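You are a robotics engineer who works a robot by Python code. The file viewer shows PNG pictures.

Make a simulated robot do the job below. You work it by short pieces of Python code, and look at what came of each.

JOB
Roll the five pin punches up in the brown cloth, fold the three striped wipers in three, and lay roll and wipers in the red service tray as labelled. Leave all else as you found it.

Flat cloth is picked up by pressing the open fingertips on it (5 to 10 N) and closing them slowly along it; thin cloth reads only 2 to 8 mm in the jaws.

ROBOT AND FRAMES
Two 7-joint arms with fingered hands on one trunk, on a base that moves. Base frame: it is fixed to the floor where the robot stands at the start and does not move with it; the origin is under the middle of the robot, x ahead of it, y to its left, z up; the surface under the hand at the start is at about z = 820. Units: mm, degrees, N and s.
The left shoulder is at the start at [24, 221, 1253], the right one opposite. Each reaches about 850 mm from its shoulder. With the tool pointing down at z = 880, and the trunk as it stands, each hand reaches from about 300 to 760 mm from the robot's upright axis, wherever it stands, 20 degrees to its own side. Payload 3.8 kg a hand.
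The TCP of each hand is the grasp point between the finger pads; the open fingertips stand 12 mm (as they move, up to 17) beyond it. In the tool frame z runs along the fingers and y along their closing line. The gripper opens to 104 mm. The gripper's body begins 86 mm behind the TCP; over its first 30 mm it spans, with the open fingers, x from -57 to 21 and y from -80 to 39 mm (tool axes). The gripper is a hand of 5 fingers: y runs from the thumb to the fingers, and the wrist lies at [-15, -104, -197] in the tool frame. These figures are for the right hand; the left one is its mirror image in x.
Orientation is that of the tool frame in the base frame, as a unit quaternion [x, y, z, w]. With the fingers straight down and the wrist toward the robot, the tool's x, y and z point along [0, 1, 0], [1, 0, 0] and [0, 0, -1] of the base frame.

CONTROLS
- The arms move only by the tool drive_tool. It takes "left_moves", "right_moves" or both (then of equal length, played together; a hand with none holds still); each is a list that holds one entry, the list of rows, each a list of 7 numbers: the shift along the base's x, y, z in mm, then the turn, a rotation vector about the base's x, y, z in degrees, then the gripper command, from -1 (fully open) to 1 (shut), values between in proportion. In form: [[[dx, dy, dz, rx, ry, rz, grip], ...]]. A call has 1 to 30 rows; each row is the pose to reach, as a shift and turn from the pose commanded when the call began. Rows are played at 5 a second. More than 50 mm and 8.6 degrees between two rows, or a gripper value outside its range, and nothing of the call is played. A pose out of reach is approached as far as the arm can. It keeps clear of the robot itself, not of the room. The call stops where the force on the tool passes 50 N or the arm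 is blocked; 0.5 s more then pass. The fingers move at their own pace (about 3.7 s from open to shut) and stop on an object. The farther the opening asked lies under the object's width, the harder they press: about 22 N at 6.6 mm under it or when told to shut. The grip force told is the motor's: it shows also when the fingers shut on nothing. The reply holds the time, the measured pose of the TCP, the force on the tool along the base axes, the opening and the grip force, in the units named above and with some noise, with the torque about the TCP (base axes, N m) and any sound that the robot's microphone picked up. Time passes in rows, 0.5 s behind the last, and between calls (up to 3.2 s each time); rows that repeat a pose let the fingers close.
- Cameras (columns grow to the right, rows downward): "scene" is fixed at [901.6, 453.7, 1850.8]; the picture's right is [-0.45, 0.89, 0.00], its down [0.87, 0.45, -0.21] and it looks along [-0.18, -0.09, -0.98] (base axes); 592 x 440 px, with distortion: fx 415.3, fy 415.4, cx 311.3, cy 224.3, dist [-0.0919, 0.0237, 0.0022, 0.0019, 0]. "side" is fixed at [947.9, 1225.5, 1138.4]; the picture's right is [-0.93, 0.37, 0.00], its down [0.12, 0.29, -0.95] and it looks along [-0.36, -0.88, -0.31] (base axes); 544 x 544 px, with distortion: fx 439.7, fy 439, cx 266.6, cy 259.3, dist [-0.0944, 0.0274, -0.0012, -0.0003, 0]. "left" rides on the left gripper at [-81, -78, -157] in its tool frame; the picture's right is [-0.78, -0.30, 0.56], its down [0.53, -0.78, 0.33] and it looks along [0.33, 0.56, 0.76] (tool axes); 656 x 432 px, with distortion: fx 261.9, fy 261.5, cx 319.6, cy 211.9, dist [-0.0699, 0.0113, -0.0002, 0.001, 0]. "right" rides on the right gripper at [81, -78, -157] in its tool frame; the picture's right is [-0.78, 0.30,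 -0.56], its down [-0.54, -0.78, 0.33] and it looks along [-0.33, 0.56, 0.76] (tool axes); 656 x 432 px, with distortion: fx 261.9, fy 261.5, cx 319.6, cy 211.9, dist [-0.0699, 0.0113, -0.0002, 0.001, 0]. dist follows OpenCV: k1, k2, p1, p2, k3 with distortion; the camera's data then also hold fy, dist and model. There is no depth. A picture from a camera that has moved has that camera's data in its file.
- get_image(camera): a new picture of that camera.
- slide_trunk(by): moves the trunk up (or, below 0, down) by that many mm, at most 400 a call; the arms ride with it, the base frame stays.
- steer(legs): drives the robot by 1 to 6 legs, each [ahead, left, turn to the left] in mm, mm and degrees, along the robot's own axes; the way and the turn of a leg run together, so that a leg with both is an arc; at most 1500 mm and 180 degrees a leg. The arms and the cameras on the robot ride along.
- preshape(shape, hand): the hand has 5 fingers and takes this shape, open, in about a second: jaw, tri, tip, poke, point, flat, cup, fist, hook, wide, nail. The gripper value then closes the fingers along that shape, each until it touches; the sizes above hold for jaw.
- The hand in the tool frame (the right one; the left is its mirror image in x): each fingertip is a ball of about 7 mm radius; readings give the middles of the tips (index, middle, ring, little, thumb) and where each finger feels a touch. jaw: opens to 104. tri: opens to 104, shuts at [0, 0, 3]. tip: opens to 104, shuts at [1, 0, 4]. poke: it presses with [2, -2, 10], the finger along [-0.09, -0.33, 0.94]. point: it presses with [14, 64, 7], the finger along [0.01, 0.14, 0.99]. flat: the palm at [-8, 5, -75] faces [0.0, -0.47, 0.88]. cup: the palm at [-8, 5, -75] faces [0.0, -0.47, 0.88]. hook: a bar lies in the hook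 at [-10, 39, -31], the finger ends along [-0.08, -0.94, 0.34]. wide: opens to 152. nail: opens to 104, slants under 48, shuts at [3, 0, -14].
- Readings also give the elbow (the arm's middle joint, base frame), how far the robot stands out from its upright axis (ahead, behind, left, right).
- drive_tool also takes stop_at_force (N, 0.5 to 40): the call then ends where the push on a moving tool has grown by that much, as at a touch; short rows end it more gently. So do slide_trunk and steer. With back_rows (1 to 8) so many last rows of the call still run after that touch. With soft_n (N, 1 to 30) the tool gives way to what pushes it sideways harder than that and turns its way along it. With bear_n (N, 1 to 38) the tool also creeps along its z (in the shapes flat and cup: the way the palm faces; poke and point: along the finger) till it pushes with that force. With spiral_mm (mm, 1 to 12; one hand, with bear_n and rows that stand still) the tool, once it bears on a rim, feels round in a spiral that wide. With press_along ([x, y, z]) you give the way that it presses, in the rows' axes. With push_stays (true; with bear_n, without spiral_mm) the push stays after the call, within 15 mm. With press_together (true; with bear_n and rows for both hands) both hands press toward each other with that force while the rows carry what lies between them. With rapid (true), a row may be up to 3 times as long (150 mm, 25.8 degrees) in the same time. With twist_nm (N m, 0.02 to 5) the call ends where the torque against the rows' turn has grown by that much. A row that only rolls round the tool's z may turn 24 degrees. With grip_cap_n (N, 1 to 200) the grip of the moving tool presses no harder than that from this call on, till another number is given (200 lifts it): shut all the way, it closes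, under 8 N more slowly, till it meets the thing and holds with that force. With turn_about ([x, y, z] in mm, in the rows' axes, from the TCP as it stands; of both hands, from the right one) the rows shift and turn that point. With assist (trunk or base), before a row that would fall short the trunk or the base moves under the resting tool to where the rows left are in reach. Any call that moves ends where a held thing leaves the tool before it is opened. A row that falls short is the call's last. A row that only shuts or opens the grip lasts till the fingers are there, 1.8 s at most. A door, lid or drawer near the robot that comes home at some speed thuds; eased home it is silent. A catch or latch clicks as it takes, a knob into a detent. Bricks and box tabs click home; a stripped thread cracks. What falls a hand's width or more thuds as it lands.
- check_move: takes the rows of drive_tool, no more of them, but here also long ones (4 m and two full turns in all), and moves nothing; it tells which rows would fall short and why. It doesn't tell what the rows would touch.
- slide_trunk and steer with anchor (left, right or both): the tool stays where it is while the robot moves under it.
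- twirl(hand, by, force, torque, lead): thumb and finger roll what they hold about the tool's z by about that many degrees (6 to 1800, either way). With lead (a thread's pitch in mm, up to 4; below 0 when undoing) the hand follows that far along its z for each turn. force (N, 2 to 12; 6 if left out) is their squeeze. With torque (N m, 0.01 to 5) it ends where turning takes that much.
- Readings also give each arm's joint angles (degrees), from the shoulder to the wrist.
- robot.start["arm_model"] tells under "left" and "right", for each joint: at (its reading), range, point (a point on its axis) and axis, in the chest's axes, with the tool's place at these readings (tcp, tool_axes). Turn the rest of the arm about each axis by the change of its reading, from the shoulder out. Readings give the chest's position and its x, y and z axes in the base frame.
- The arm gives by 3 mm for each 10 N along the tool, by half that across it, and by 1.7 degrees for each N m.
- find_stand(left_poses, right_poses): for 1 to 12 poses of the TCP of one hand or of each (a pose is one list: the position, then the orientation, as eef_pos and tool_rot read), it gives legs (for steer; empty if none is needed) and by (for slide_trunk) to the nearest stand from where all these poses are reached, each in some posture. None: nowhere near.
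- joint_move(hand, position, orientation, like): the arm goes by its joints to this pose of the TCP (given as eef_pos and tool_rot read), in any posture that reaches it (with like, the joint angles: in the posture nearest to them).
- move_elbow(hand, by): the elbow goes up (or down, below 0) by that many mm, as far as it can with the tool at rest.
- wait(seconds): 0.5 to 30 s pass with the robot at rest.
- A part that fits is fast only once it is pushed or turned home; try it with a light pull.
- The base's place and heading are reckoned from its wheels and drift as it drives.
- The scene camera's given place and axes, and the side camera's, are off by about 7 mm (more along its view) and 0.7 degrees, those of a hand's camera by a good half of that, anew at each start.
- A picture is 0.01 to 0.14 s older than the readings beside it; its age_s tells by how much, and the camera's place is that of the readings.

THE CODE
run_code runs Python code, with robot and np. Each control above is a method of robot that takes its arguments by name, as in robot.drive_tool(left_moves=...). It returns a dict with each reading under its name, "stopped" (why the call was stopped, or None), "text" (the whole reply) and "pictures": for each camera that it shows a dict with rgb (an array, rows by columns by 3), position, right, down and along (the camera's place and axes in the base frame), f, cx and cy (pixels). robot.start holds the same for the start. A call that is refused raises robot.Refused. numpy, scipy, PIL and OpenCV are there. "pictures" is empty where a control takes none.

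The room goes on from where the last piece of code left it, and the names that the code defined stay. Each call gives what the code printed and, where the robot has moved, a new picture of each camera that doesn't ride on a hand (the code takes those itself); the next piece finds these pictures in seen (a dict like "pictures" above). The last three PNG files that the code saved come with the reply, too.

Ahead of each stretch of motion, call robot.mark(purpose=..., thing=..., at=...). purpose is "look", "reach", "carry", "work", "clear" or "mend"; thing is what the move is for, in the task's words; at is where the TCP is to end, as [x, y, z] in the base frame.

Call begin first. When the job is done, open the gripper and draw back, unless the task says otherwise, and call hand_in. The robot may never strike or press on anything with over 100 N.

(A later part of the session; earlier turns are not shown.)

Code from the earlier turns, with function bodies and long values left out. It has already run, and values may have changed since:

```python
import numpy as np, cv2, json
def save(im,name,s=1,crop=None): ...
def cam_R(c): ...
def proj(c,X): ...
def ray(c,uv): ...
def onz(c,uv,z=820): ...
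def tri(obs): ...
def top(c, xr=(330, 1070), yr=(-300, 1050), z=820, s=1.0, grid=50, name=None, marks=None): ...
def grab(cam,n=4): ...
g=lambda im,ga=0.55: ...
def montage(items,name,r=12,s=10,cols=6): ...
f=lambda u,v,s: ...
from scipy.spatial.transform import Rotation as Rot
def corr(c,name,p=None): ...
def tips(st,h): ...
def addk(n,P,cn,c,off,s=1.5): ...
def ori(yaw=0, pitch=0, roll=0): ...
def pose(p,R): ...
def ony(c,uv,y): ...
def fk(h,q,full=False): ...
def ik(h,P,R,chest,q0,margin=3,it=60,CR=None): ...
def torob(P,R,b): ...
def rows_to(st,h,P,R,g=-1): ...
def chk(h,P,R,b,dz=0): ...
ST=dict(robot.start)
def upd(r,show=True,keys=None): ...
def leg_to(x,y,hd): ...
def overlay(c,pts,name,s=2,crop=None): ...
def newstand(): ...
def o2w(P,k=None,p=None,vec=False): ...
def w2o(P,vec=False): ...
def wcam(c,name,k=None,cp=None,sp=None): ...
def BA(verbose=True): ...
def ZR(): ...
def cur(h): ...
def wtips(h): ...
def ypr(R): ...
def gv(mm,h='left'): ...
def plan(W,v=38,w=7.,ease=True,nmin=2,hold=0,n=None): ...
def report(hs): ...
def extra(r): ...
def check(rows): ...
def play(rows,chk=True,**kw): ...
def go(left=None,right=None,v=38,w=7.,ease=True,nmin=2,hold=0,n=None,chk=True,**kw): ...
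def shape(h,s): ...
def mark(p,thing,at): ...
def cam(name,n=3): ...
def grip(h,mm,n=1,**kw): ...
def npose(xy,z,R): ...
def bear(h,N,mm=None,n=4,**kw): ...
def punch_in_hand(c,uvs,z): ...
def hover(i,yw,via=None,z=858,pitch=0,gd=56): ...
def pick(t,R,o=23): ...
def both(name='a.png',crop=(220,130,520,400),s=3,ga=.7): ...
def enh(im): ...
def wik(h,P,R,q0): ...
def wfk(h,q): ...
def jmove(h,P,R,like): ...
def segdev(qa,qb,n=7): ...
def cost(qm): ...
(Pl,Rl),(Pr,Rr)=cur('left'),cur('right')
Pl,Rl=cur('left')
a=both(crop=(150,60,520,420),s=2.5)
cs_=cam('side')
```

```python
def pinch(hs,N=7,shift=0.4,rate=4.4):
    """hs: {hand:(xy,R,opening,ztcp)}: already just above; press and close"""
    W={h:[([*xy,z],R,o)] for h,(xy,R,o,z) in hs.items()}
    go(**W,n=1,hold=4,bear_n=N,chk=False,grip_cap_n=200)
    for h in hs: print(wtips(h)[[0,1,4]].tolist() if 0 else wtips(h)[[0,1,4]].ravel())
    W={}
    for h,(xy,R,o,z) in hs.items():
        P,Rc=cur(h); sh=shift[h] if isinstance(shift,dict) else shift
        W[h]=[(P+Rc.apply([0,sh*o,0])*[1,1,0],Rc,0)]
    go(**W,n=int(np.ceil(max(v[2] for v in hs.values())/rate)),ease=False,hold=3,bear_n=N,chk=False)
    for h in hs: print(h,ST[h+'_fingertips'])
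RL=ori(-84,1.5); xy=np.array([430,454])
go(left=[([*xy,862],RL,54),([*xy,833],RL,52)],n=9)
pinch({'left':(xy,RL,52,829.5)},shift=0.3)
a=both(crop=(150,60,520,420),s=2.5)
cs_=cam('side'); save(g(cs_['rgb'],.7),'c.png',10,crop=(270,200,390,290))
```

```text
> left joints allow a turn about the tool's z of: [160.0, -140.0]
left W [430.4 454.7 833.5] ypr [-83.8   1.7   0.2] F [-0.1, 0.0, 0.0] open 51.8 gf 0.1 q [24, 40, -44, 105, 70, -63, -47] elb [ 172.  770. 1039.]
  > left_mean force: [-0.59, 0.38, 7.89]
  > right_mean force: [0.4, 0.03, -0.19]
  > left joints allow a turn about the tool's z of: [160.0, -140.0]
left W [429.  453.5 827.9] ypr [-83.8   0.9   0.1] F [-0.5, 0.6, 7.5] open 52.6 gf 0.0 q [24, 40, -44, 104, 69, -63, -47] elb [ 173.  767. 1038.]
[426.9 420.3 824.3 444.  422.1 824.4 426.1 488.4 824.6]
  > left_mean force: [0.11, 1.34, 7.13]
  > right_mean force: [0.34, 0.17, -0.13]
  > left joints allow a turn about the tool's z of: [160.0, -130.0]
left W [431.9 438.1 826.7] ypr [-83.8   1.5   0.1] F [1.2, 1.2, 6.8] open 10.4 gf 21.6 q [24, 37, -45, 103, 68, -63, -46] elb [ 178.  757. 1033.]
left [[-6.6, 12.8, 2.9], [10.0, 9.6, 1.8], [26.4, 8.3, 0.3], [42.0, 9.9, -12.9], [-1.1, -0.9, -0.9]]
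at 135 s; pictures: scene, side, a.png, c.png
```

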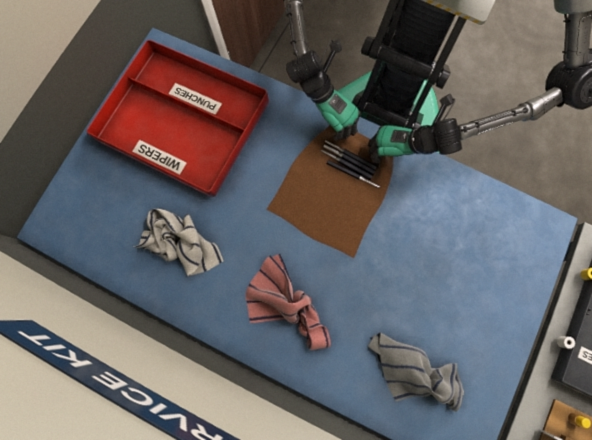

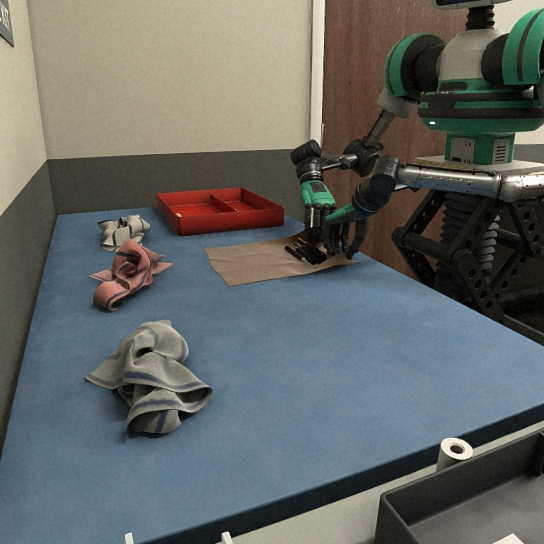

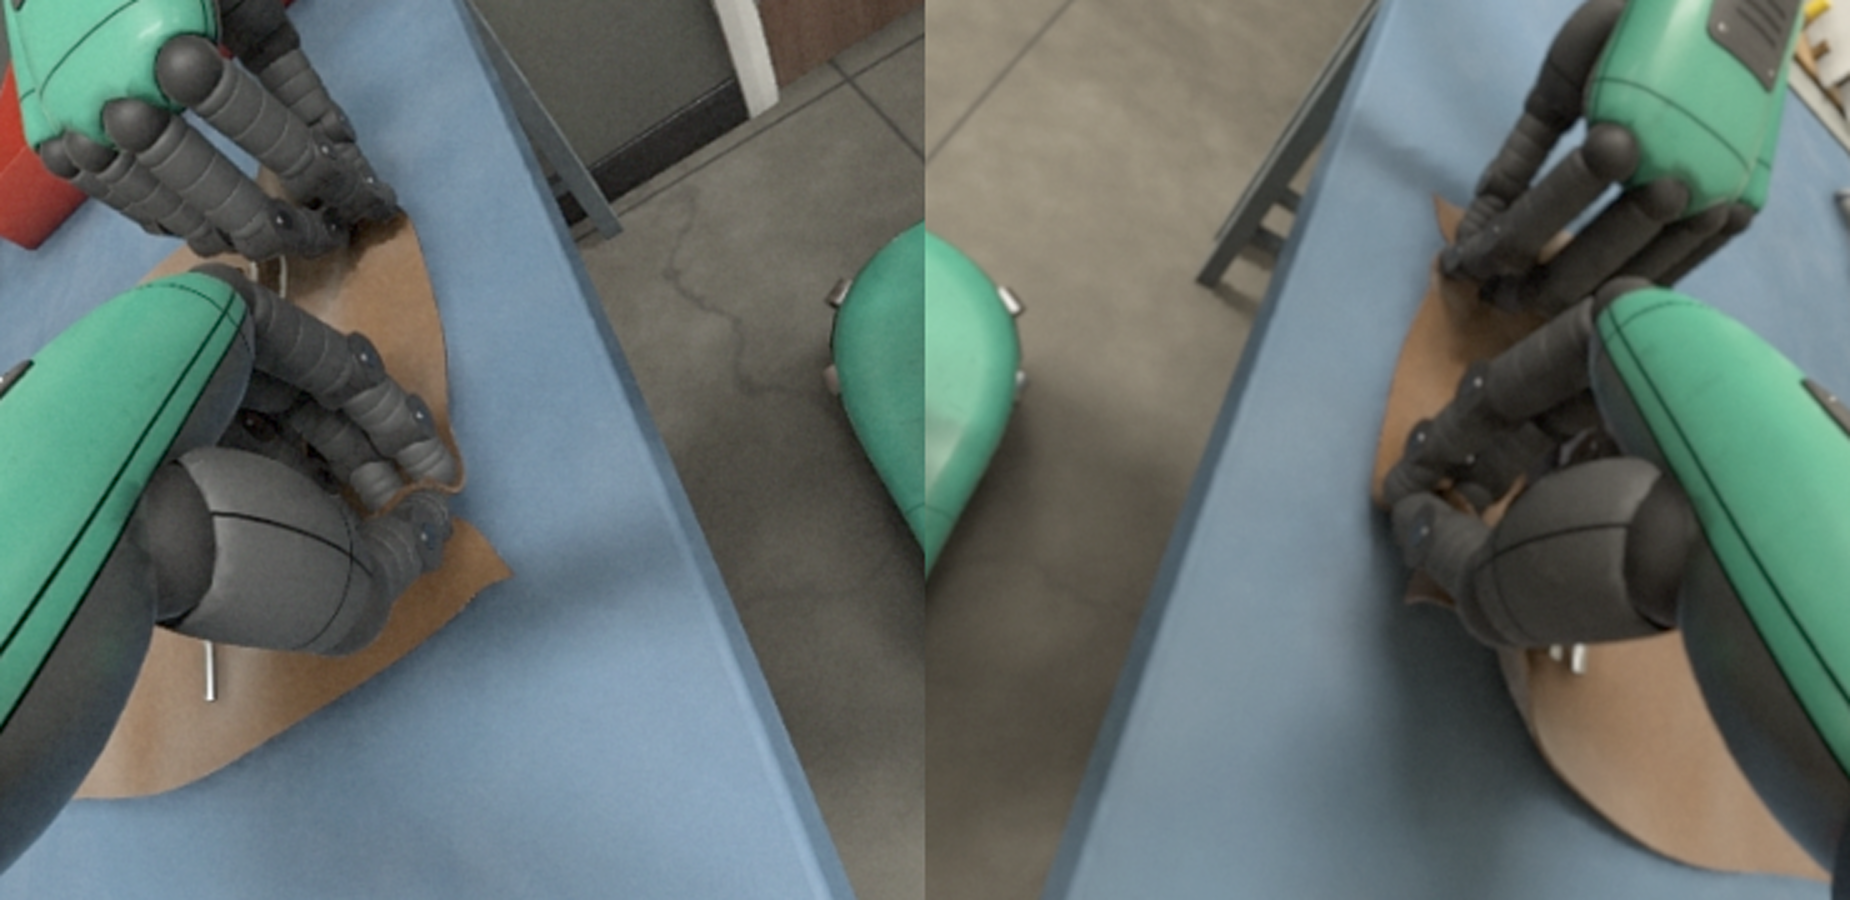

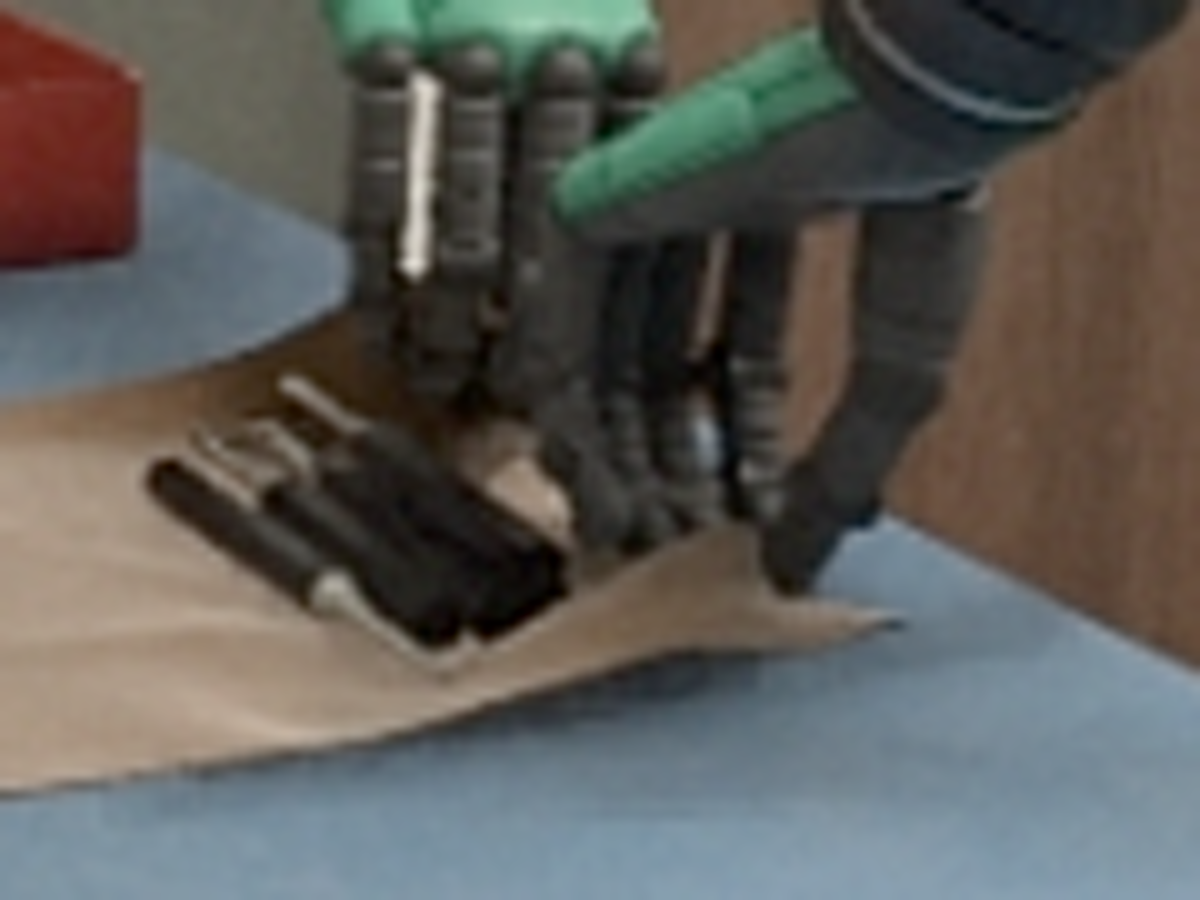

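```python
mark('work','brown cloth',[550,438,850])
def sym(x,z,yl=438,yr=315,roll=0,yaw=84,o=0,xr=-3):
    T=Rot.from_euler('y',roll,degrees=True)
    return ([x,yl,z],T*ori(-yaw),o),([x+xr,yr,z+2],T*ori(yaw),o)
def go2(pairs,**kw): return go(left=[p[0] for p in pairs],right=[p[1] for p in pairs],**kw)
go2([sym(440,850),sym(462,872,roll=4),sym(497,878,roll=10)],v=12)
def look(crop=(150,60,520,420),side=(250,190,390,290),xr=(360,760),yr=(200,560),z=830):
    a=both(crop=crop,s=2.5)
    cs_=cam('side'); save(g(cs_['rgb'],.7),'c.png',1300/(side[2]-side[0]),crop=side)
    sc=cam('scene'); top(sc,xr=xr,yr=yr,z=z,s=min(2.5,1400/(yr[1]-yr[0])),grid=20 if yr[1]-yr[0]<500 else 50,name='b.png')
    return a,cs_,sc
_=look()
```

```text
> left joints allow a turn about the tool's z of: [90.0, -130.0]
  > right joints allow a turn about the tool's z of: [140.0, -120.0]
left W [495.8 438.  875.4] ypr [-84.2  -1.3 -10. ] F [-0.6, -0.3, -1.0] open 2.9 gf 22.0 q [41, 27, -45, 84, 77, -79, -46] elb [ 251.  713. 1054.]
right W [494.5 314.6 880.1] ypr [83.9 -1.2  9.8] F [-0.2, 0.3, -0.3] open 0.4 gf 21.8 q [34, 20, -32, 85, 67, -88, -50] elb [ 238.   68. 1028.]
at 138 s; pictures: scene, side, a.png, c.png, b.png
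```

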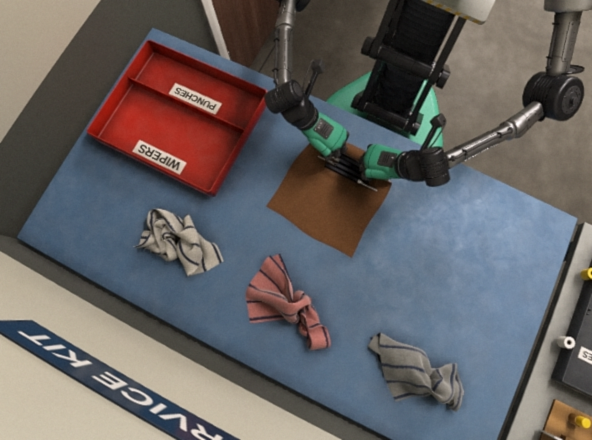

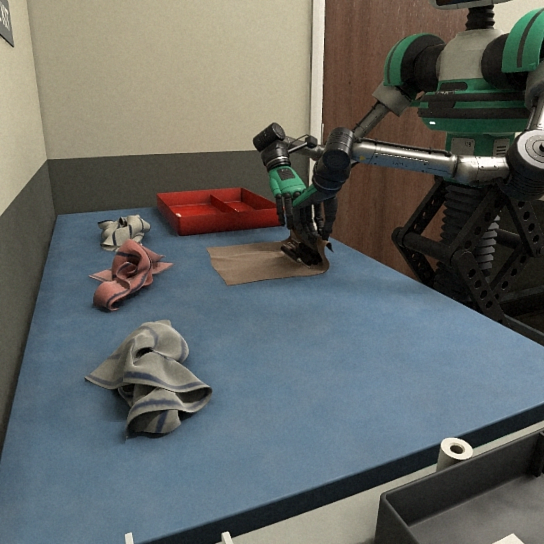

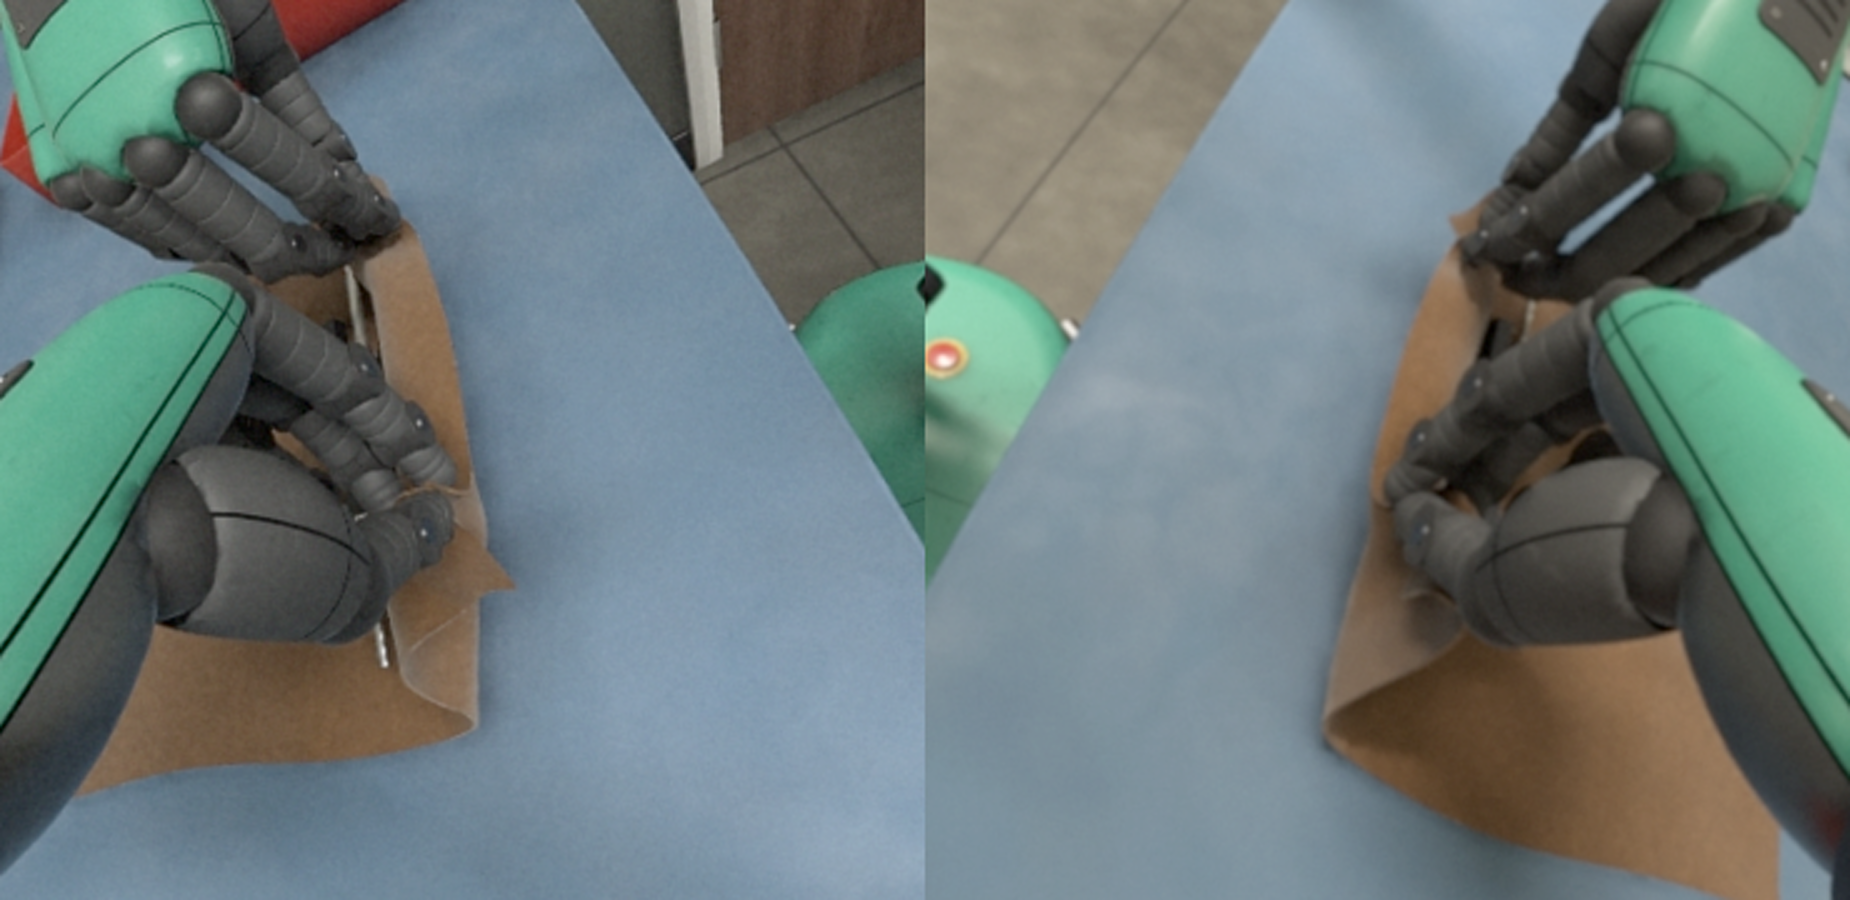

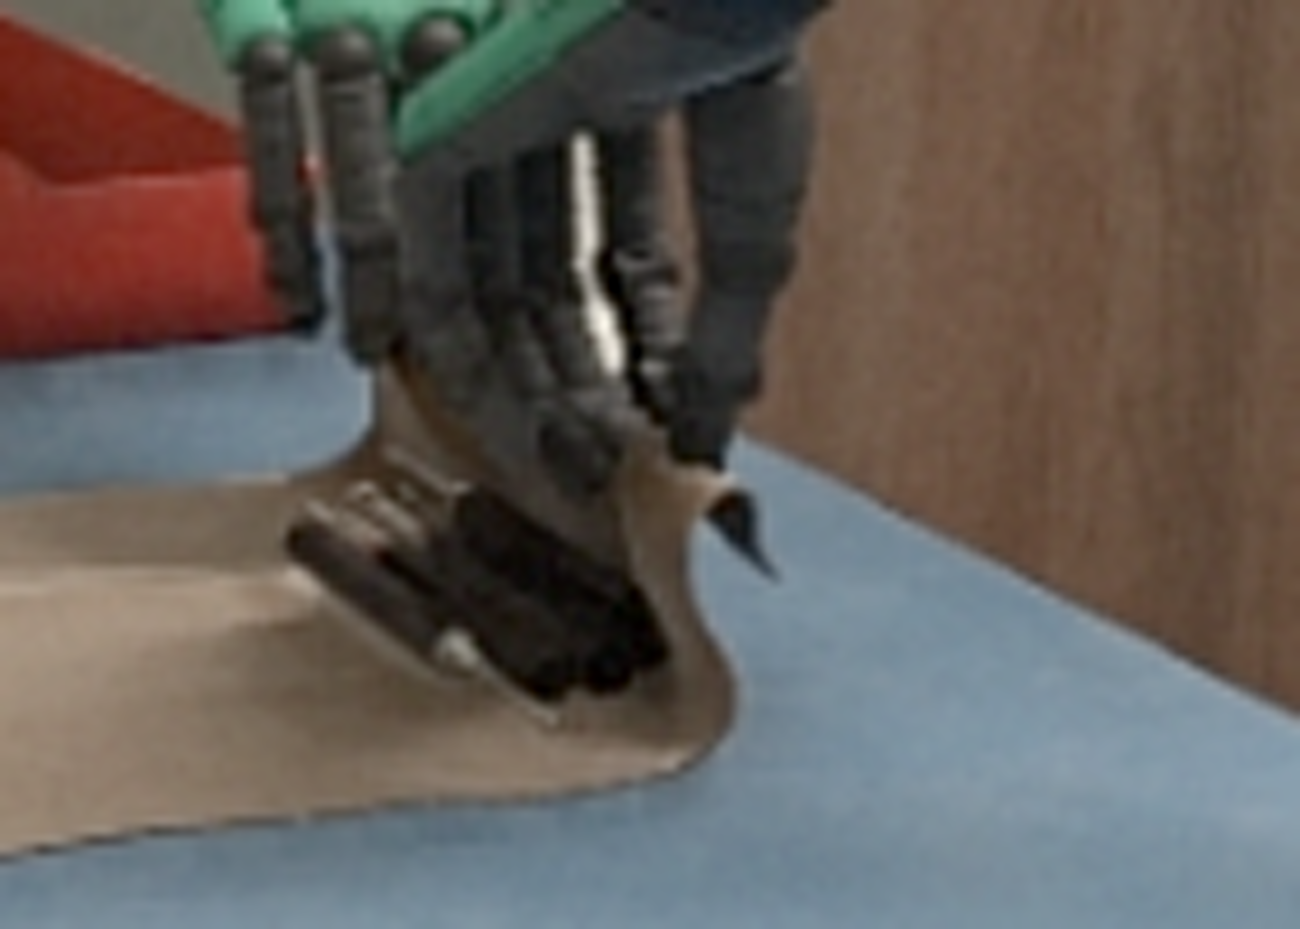

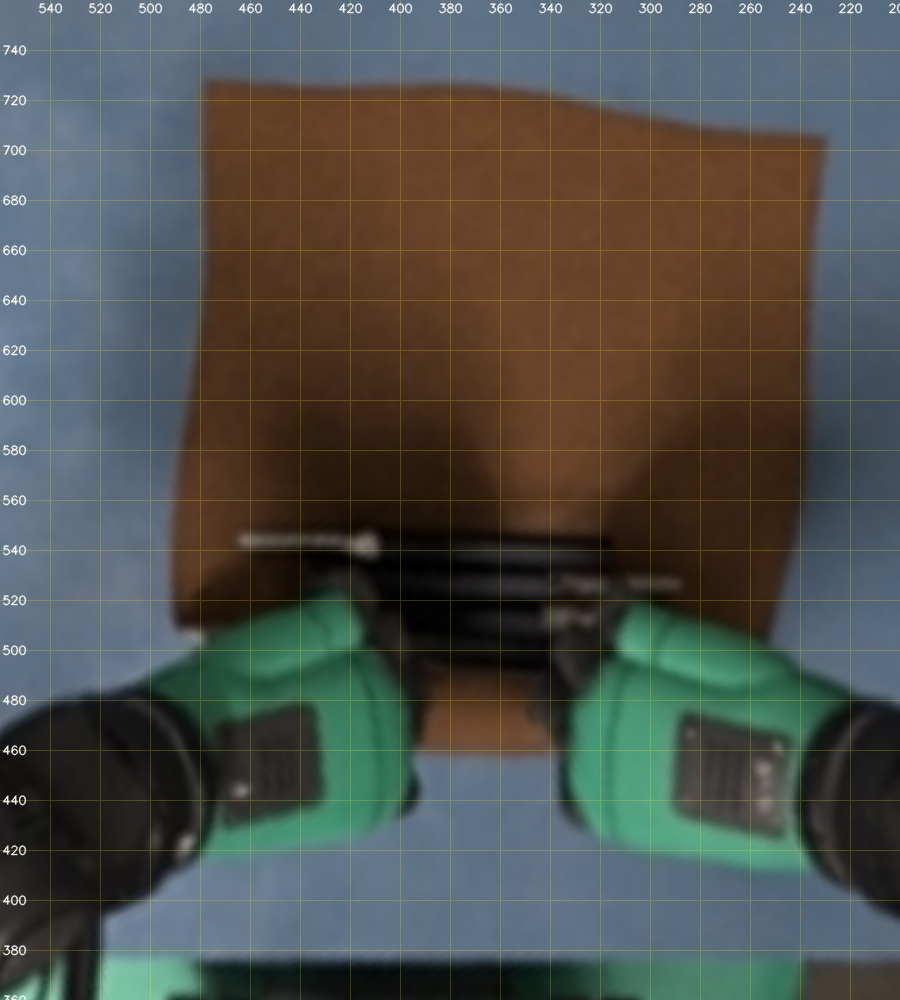

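```python
for rl in (35,50,60,70):
    W=[sym(530,876,roll=rl*.6),sym(560,862+max(0,rl-35)*.3,roll=rl)]
    print(rl,check(plan({'left':[w[0] for w in W],'right':[w[1] for w in W]})))
```

```text
35 left hand would fall short: row 5, 6 (row 5: the arm is stretched; short by 8.0 mm and 3.0 degrees; the last pose is in reach with the trunk moved by -150.0 mm; with assist the robot looks for a place from which the rows are in reach)
right hand would fall short: row 5, 6 (row 5: the arm is stretched; short by 6.0 mm and 3.0 degrees; the last pose is in reach with the trunk moved by -150.0 mm; with assist the robot looks for a place from which the rows are in reach)
50 left hand would fall short: row 6, 7, 8 (row 6: the arm is stretched; short by 13.0 mm and 8.0 degrees; the last pose is in reach with the trunk moved by -200.0 mm; with assist the robot looks for a place from which the rows are in reach)
right hand would fall short: row 6, 7, 8 (row 6: the arm is stretched; short by 12.0 mm and 7.0 degrees; the last pose is in reach with the trunk moved by -200.0 mm; with assist the robot looks for a place from which the rows are in reach)
60 left hand would fall short: row 6, 7, 8, 9 (row 6: the arm is stretched; short by 11.0 mm and 8.0 degrees; the last pose is in reach with the trunk moved by -250.0 mm; with assist the robot looks for a place from which the rows are in reach)
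right hand would fall short: row 6, 7, 8, 9 (row 6: the arm is stretched; short by 10.0 mm and 8.0 degrees; the last pose is in reach with the trunk moved by -250.0 mm; with assist the robot looks for a place from which the rows are in reach)
70 left hand would fall short: row 6, 7, 8, 9, 10, 11 (row 6: the arm is stretched; short by 6.0 mm and 5.0 degrees; the last pose is in reach with the trunk moved by -300.0 mm; with assist the robot looks for a place from which the rows are in reach)
right hand would fall short: row 6, 7, 8, 9, 10, 11 (row 6: the arm is stretched; short by 5.0 mm and 5.0 degrees; the last pose is in reach with the trunk moved by -300.0 mm; with assist the robot looks for a place from which the rows are in reach)
at 138 s; pictures: scene, side
```

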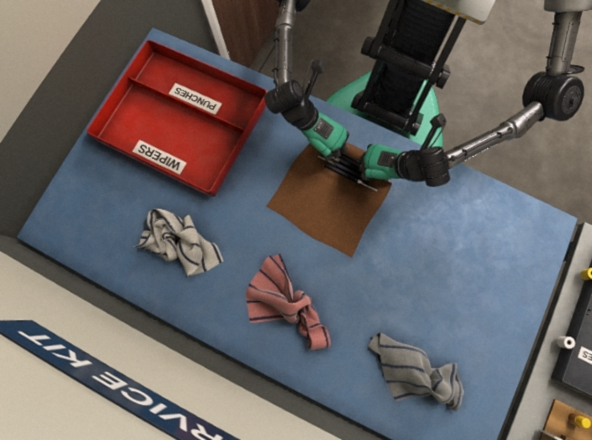

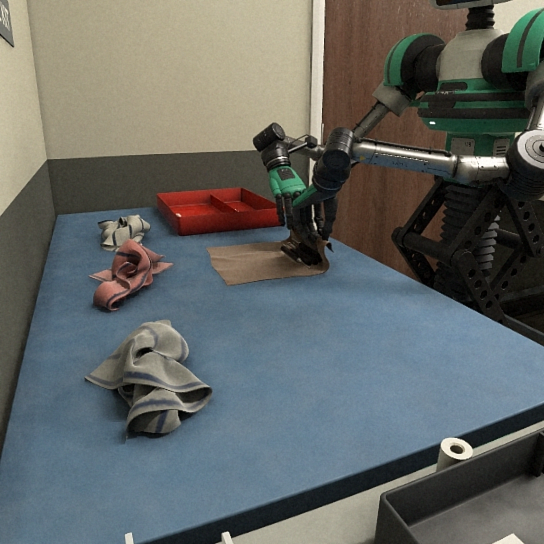

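```python
r=upd(robot.steer(legs=[[88,0,0]],anchor='both'),False); extra(r); print(ST['robot x, y, heading']); k=newstand(); report(['left','right'])
for rl in (35,45,55):
    W=[sym(530,876,roll=rl*.6),sym(560,862+max(0,rl-35)*.3,roll=rl)]
    print(rl,check(plan({'left':[w[0] for w in W],'right':[w[1] for w in W]})))
```

```text
[133.5, 374.6, 0.6]
left W [494.5 437.6 875.5] ypr [-84.2  -1.2 -10.2] F [-0.3, -0.1, -0.6] open 2.9 gf 22.0 q [29, 37, -44, 106, 74, -76, -37] elb [ 283.  757. 1042.]
right W [492.3 314.7 879.9] ypr [83.9 -1.1  9.7] F [0.1, 0.4, -0.1] open 0.4 gf 21.4 q [20, 28, -30, 107, 66, -87, -42] elb [ 261.   31. 1008.]
35 every row is in reach
45 every row is in reach
55 left hand would fall short: row 8 (row 8: the arm is stretched; short by 3.0 mm and 1.0 degrees; the last pose is in reach with the trunk moved by -100.0 mm; with assist the robot looks for a place from which the rows are in reach)
at 140 s; pictures: scene, side
```

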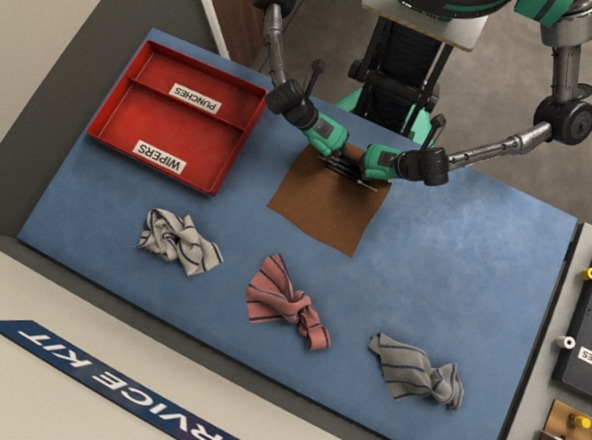

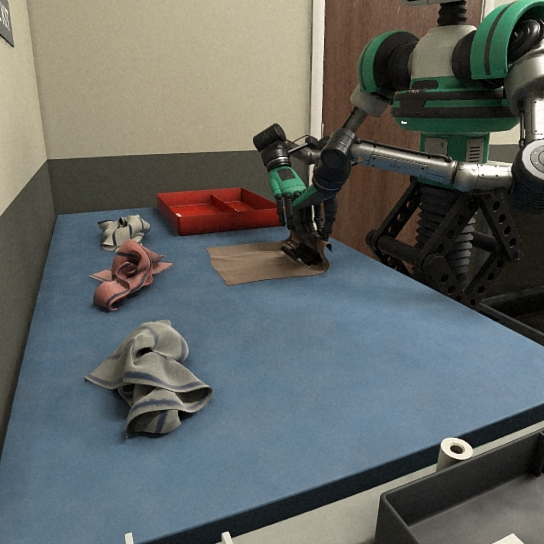

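```python
go2([sym(532,878,roll=27),sym(563,862,roll=45)],v=14,w=6)
_=look()
```

```text
> left joints allow a turn about the tool's z of: [10.0, -160.0]
  > right joints allow a turn about the tool's z of: [160.0, -10.0]
left W [562.9 438.  862.3] ypr [-81.2  -6.2 -44.4] F [-1.6, 0.0, -1.4] open 2.5 gf 21.9 q [54, 10, -47, 40, 89, -99, -50] elb [ 394.  629. 1085.]
right W [560.4 315.6 863.7] ypr [81.6 -6.  44.4] F [-0.2, 0.1, 0.1] open 0.0 gf 21.6 q [52, 9, -40, 40, 83, -103, -50] elb [ 393.  131. 1079.]
at 143 s; pictures: scene, side, a.png, c.png, b.png
```

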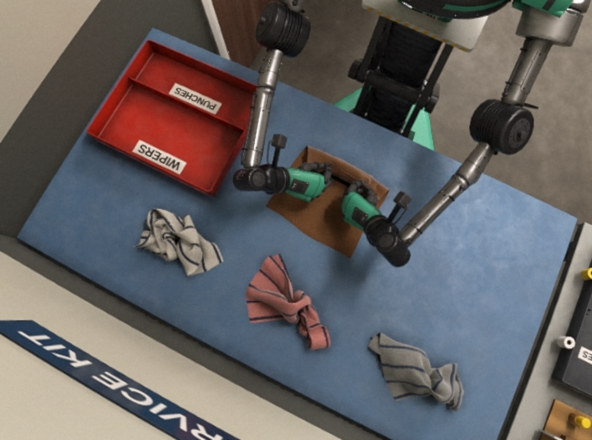

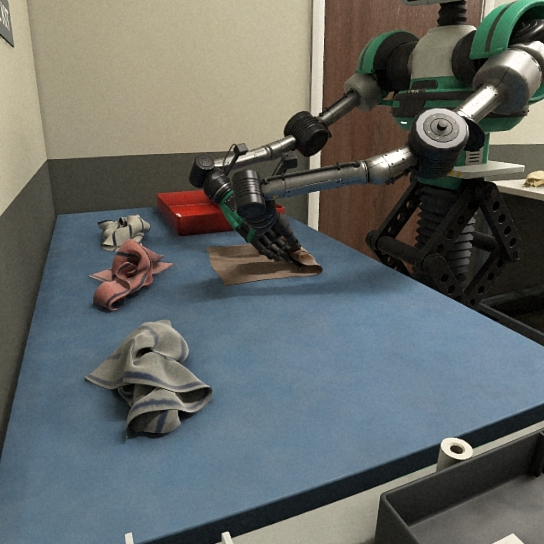

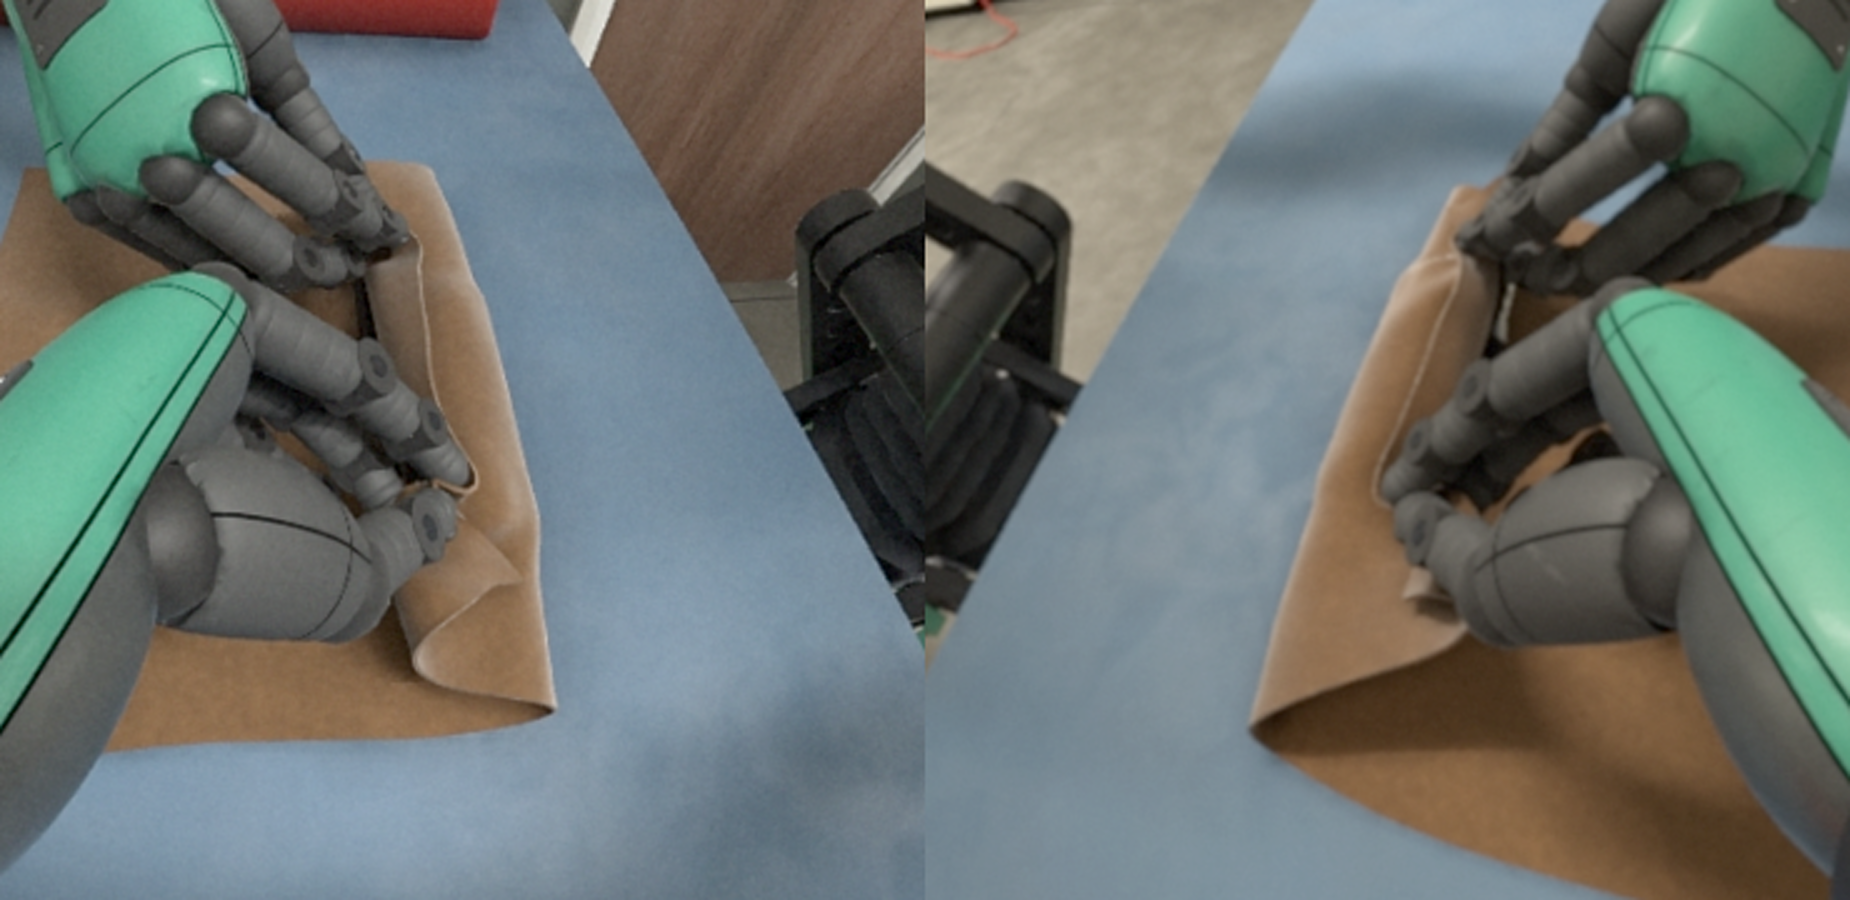

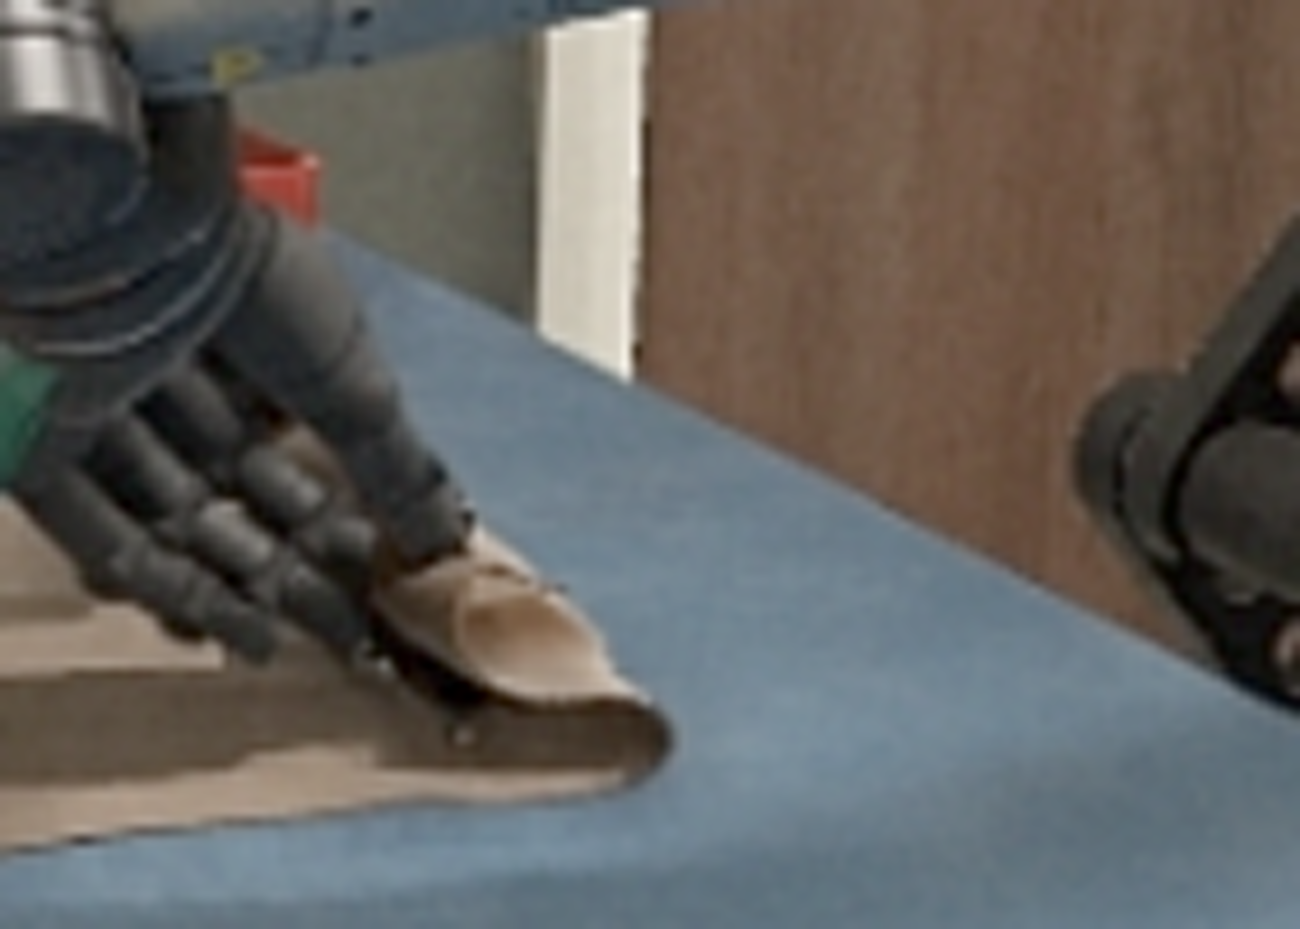

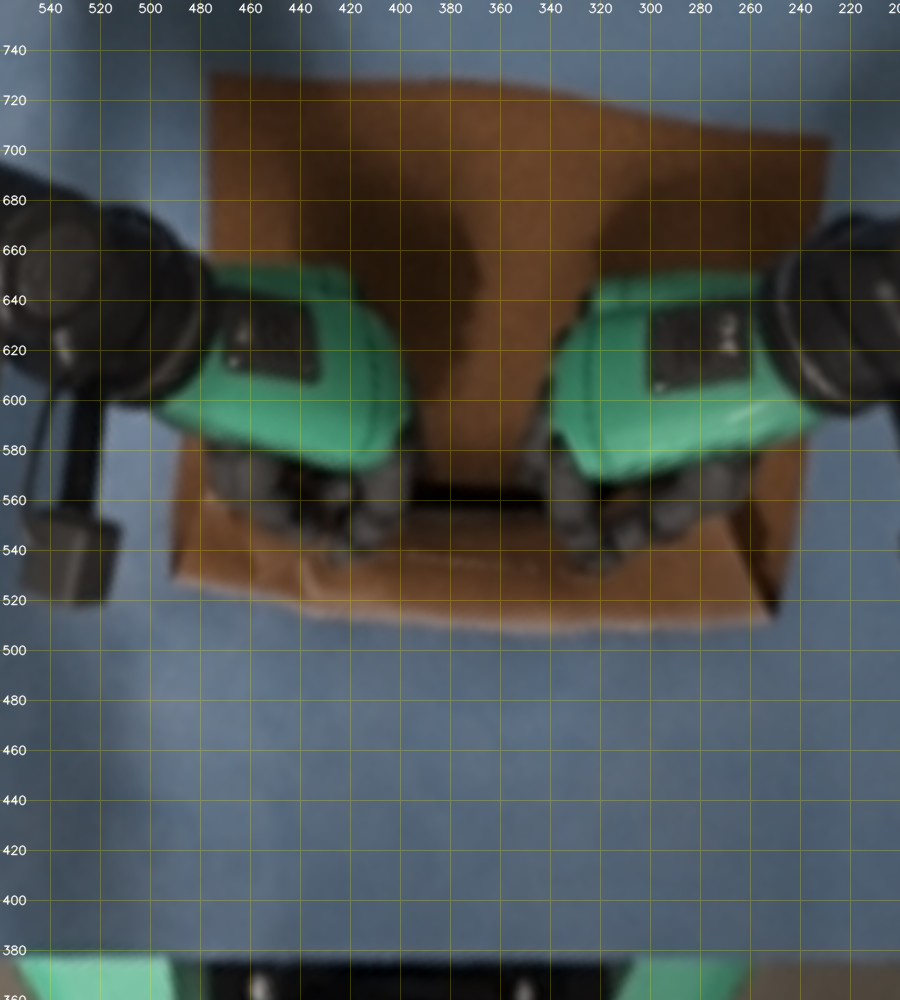

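```python
mark('clear','brown cloth',[620,460,880])
go2([sym(566,862,443,310,roll=45,o=24),sym(585,864,452,300,roll=40,o=42),sym(625,880,455,290,roll=25,o=50)],n=14)
_=look(crop=(150,60,620,420))
```

```text
> left joints allow a turn about the tool's z of: [10.0, -170.0]
  > right joints allow a turn about the tool's z of: [170.0, -20.0]
left W [625.4 454.9 879.1] ypr [-83.5  -3.  -25.2] F [-0.6, -0.1, -0.8] open 49.0 gf 0.1 q [55, 15, -46, 49, 84, -91, -56] elb [ 396.  654. 1095.]
right W [621.7 289.  881.7] ypr [83.5 -2.7 25.3] F [0.0, 0.3, 0.0] open 48.2 gf 0.1 q [54, 15, -41, 50, 81, -94, -57] elb [ 395.   97. 1090.]
at 146 s; pictures: scene, side, c.png, b.png
```

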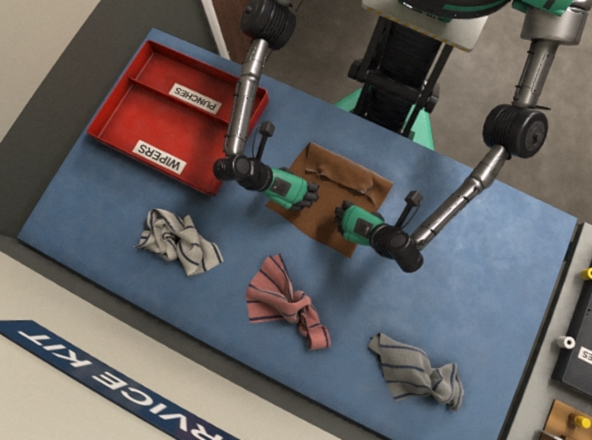

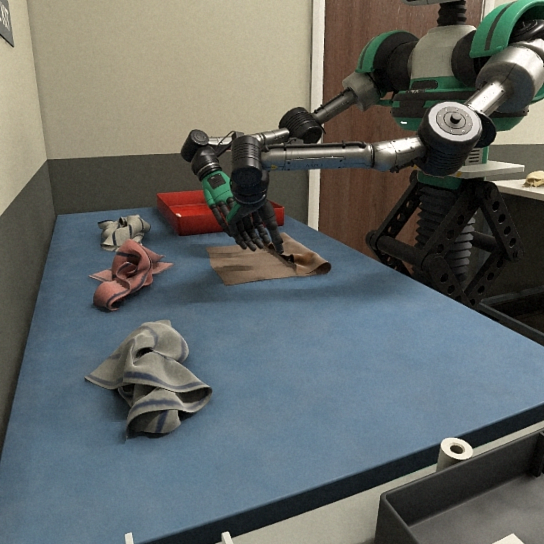

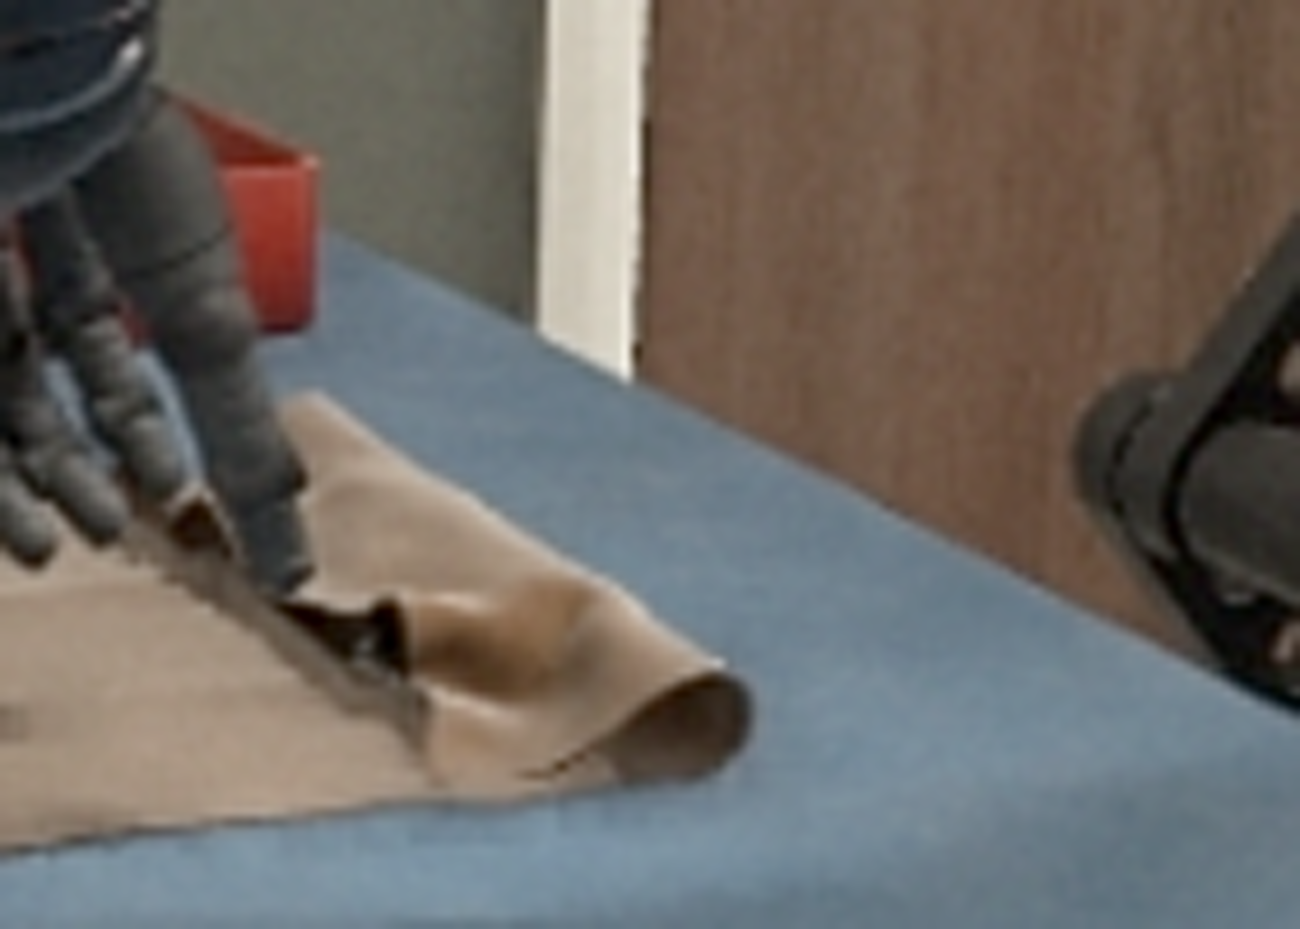

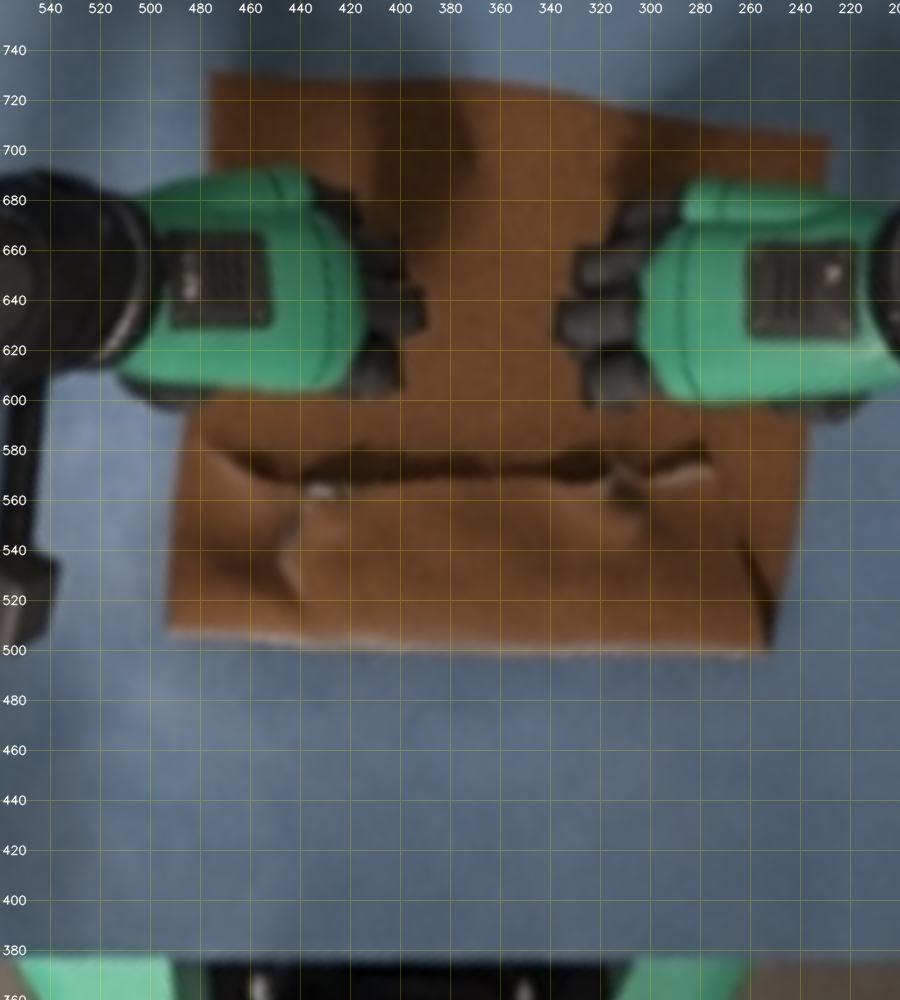

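```python
a=[cam('left',4),cam('right',4)]
save(g(a[0]['rgb'],.7),'a.png',2); save(g(a[1]['rgb'],.7),'b.png',2)
save(g(cam('side',8)['rgb'],.5),'c.png',16,crop=(265,230,345,290))
```

```text
at 146 s; pictures: a.png, b.png, c.png
```

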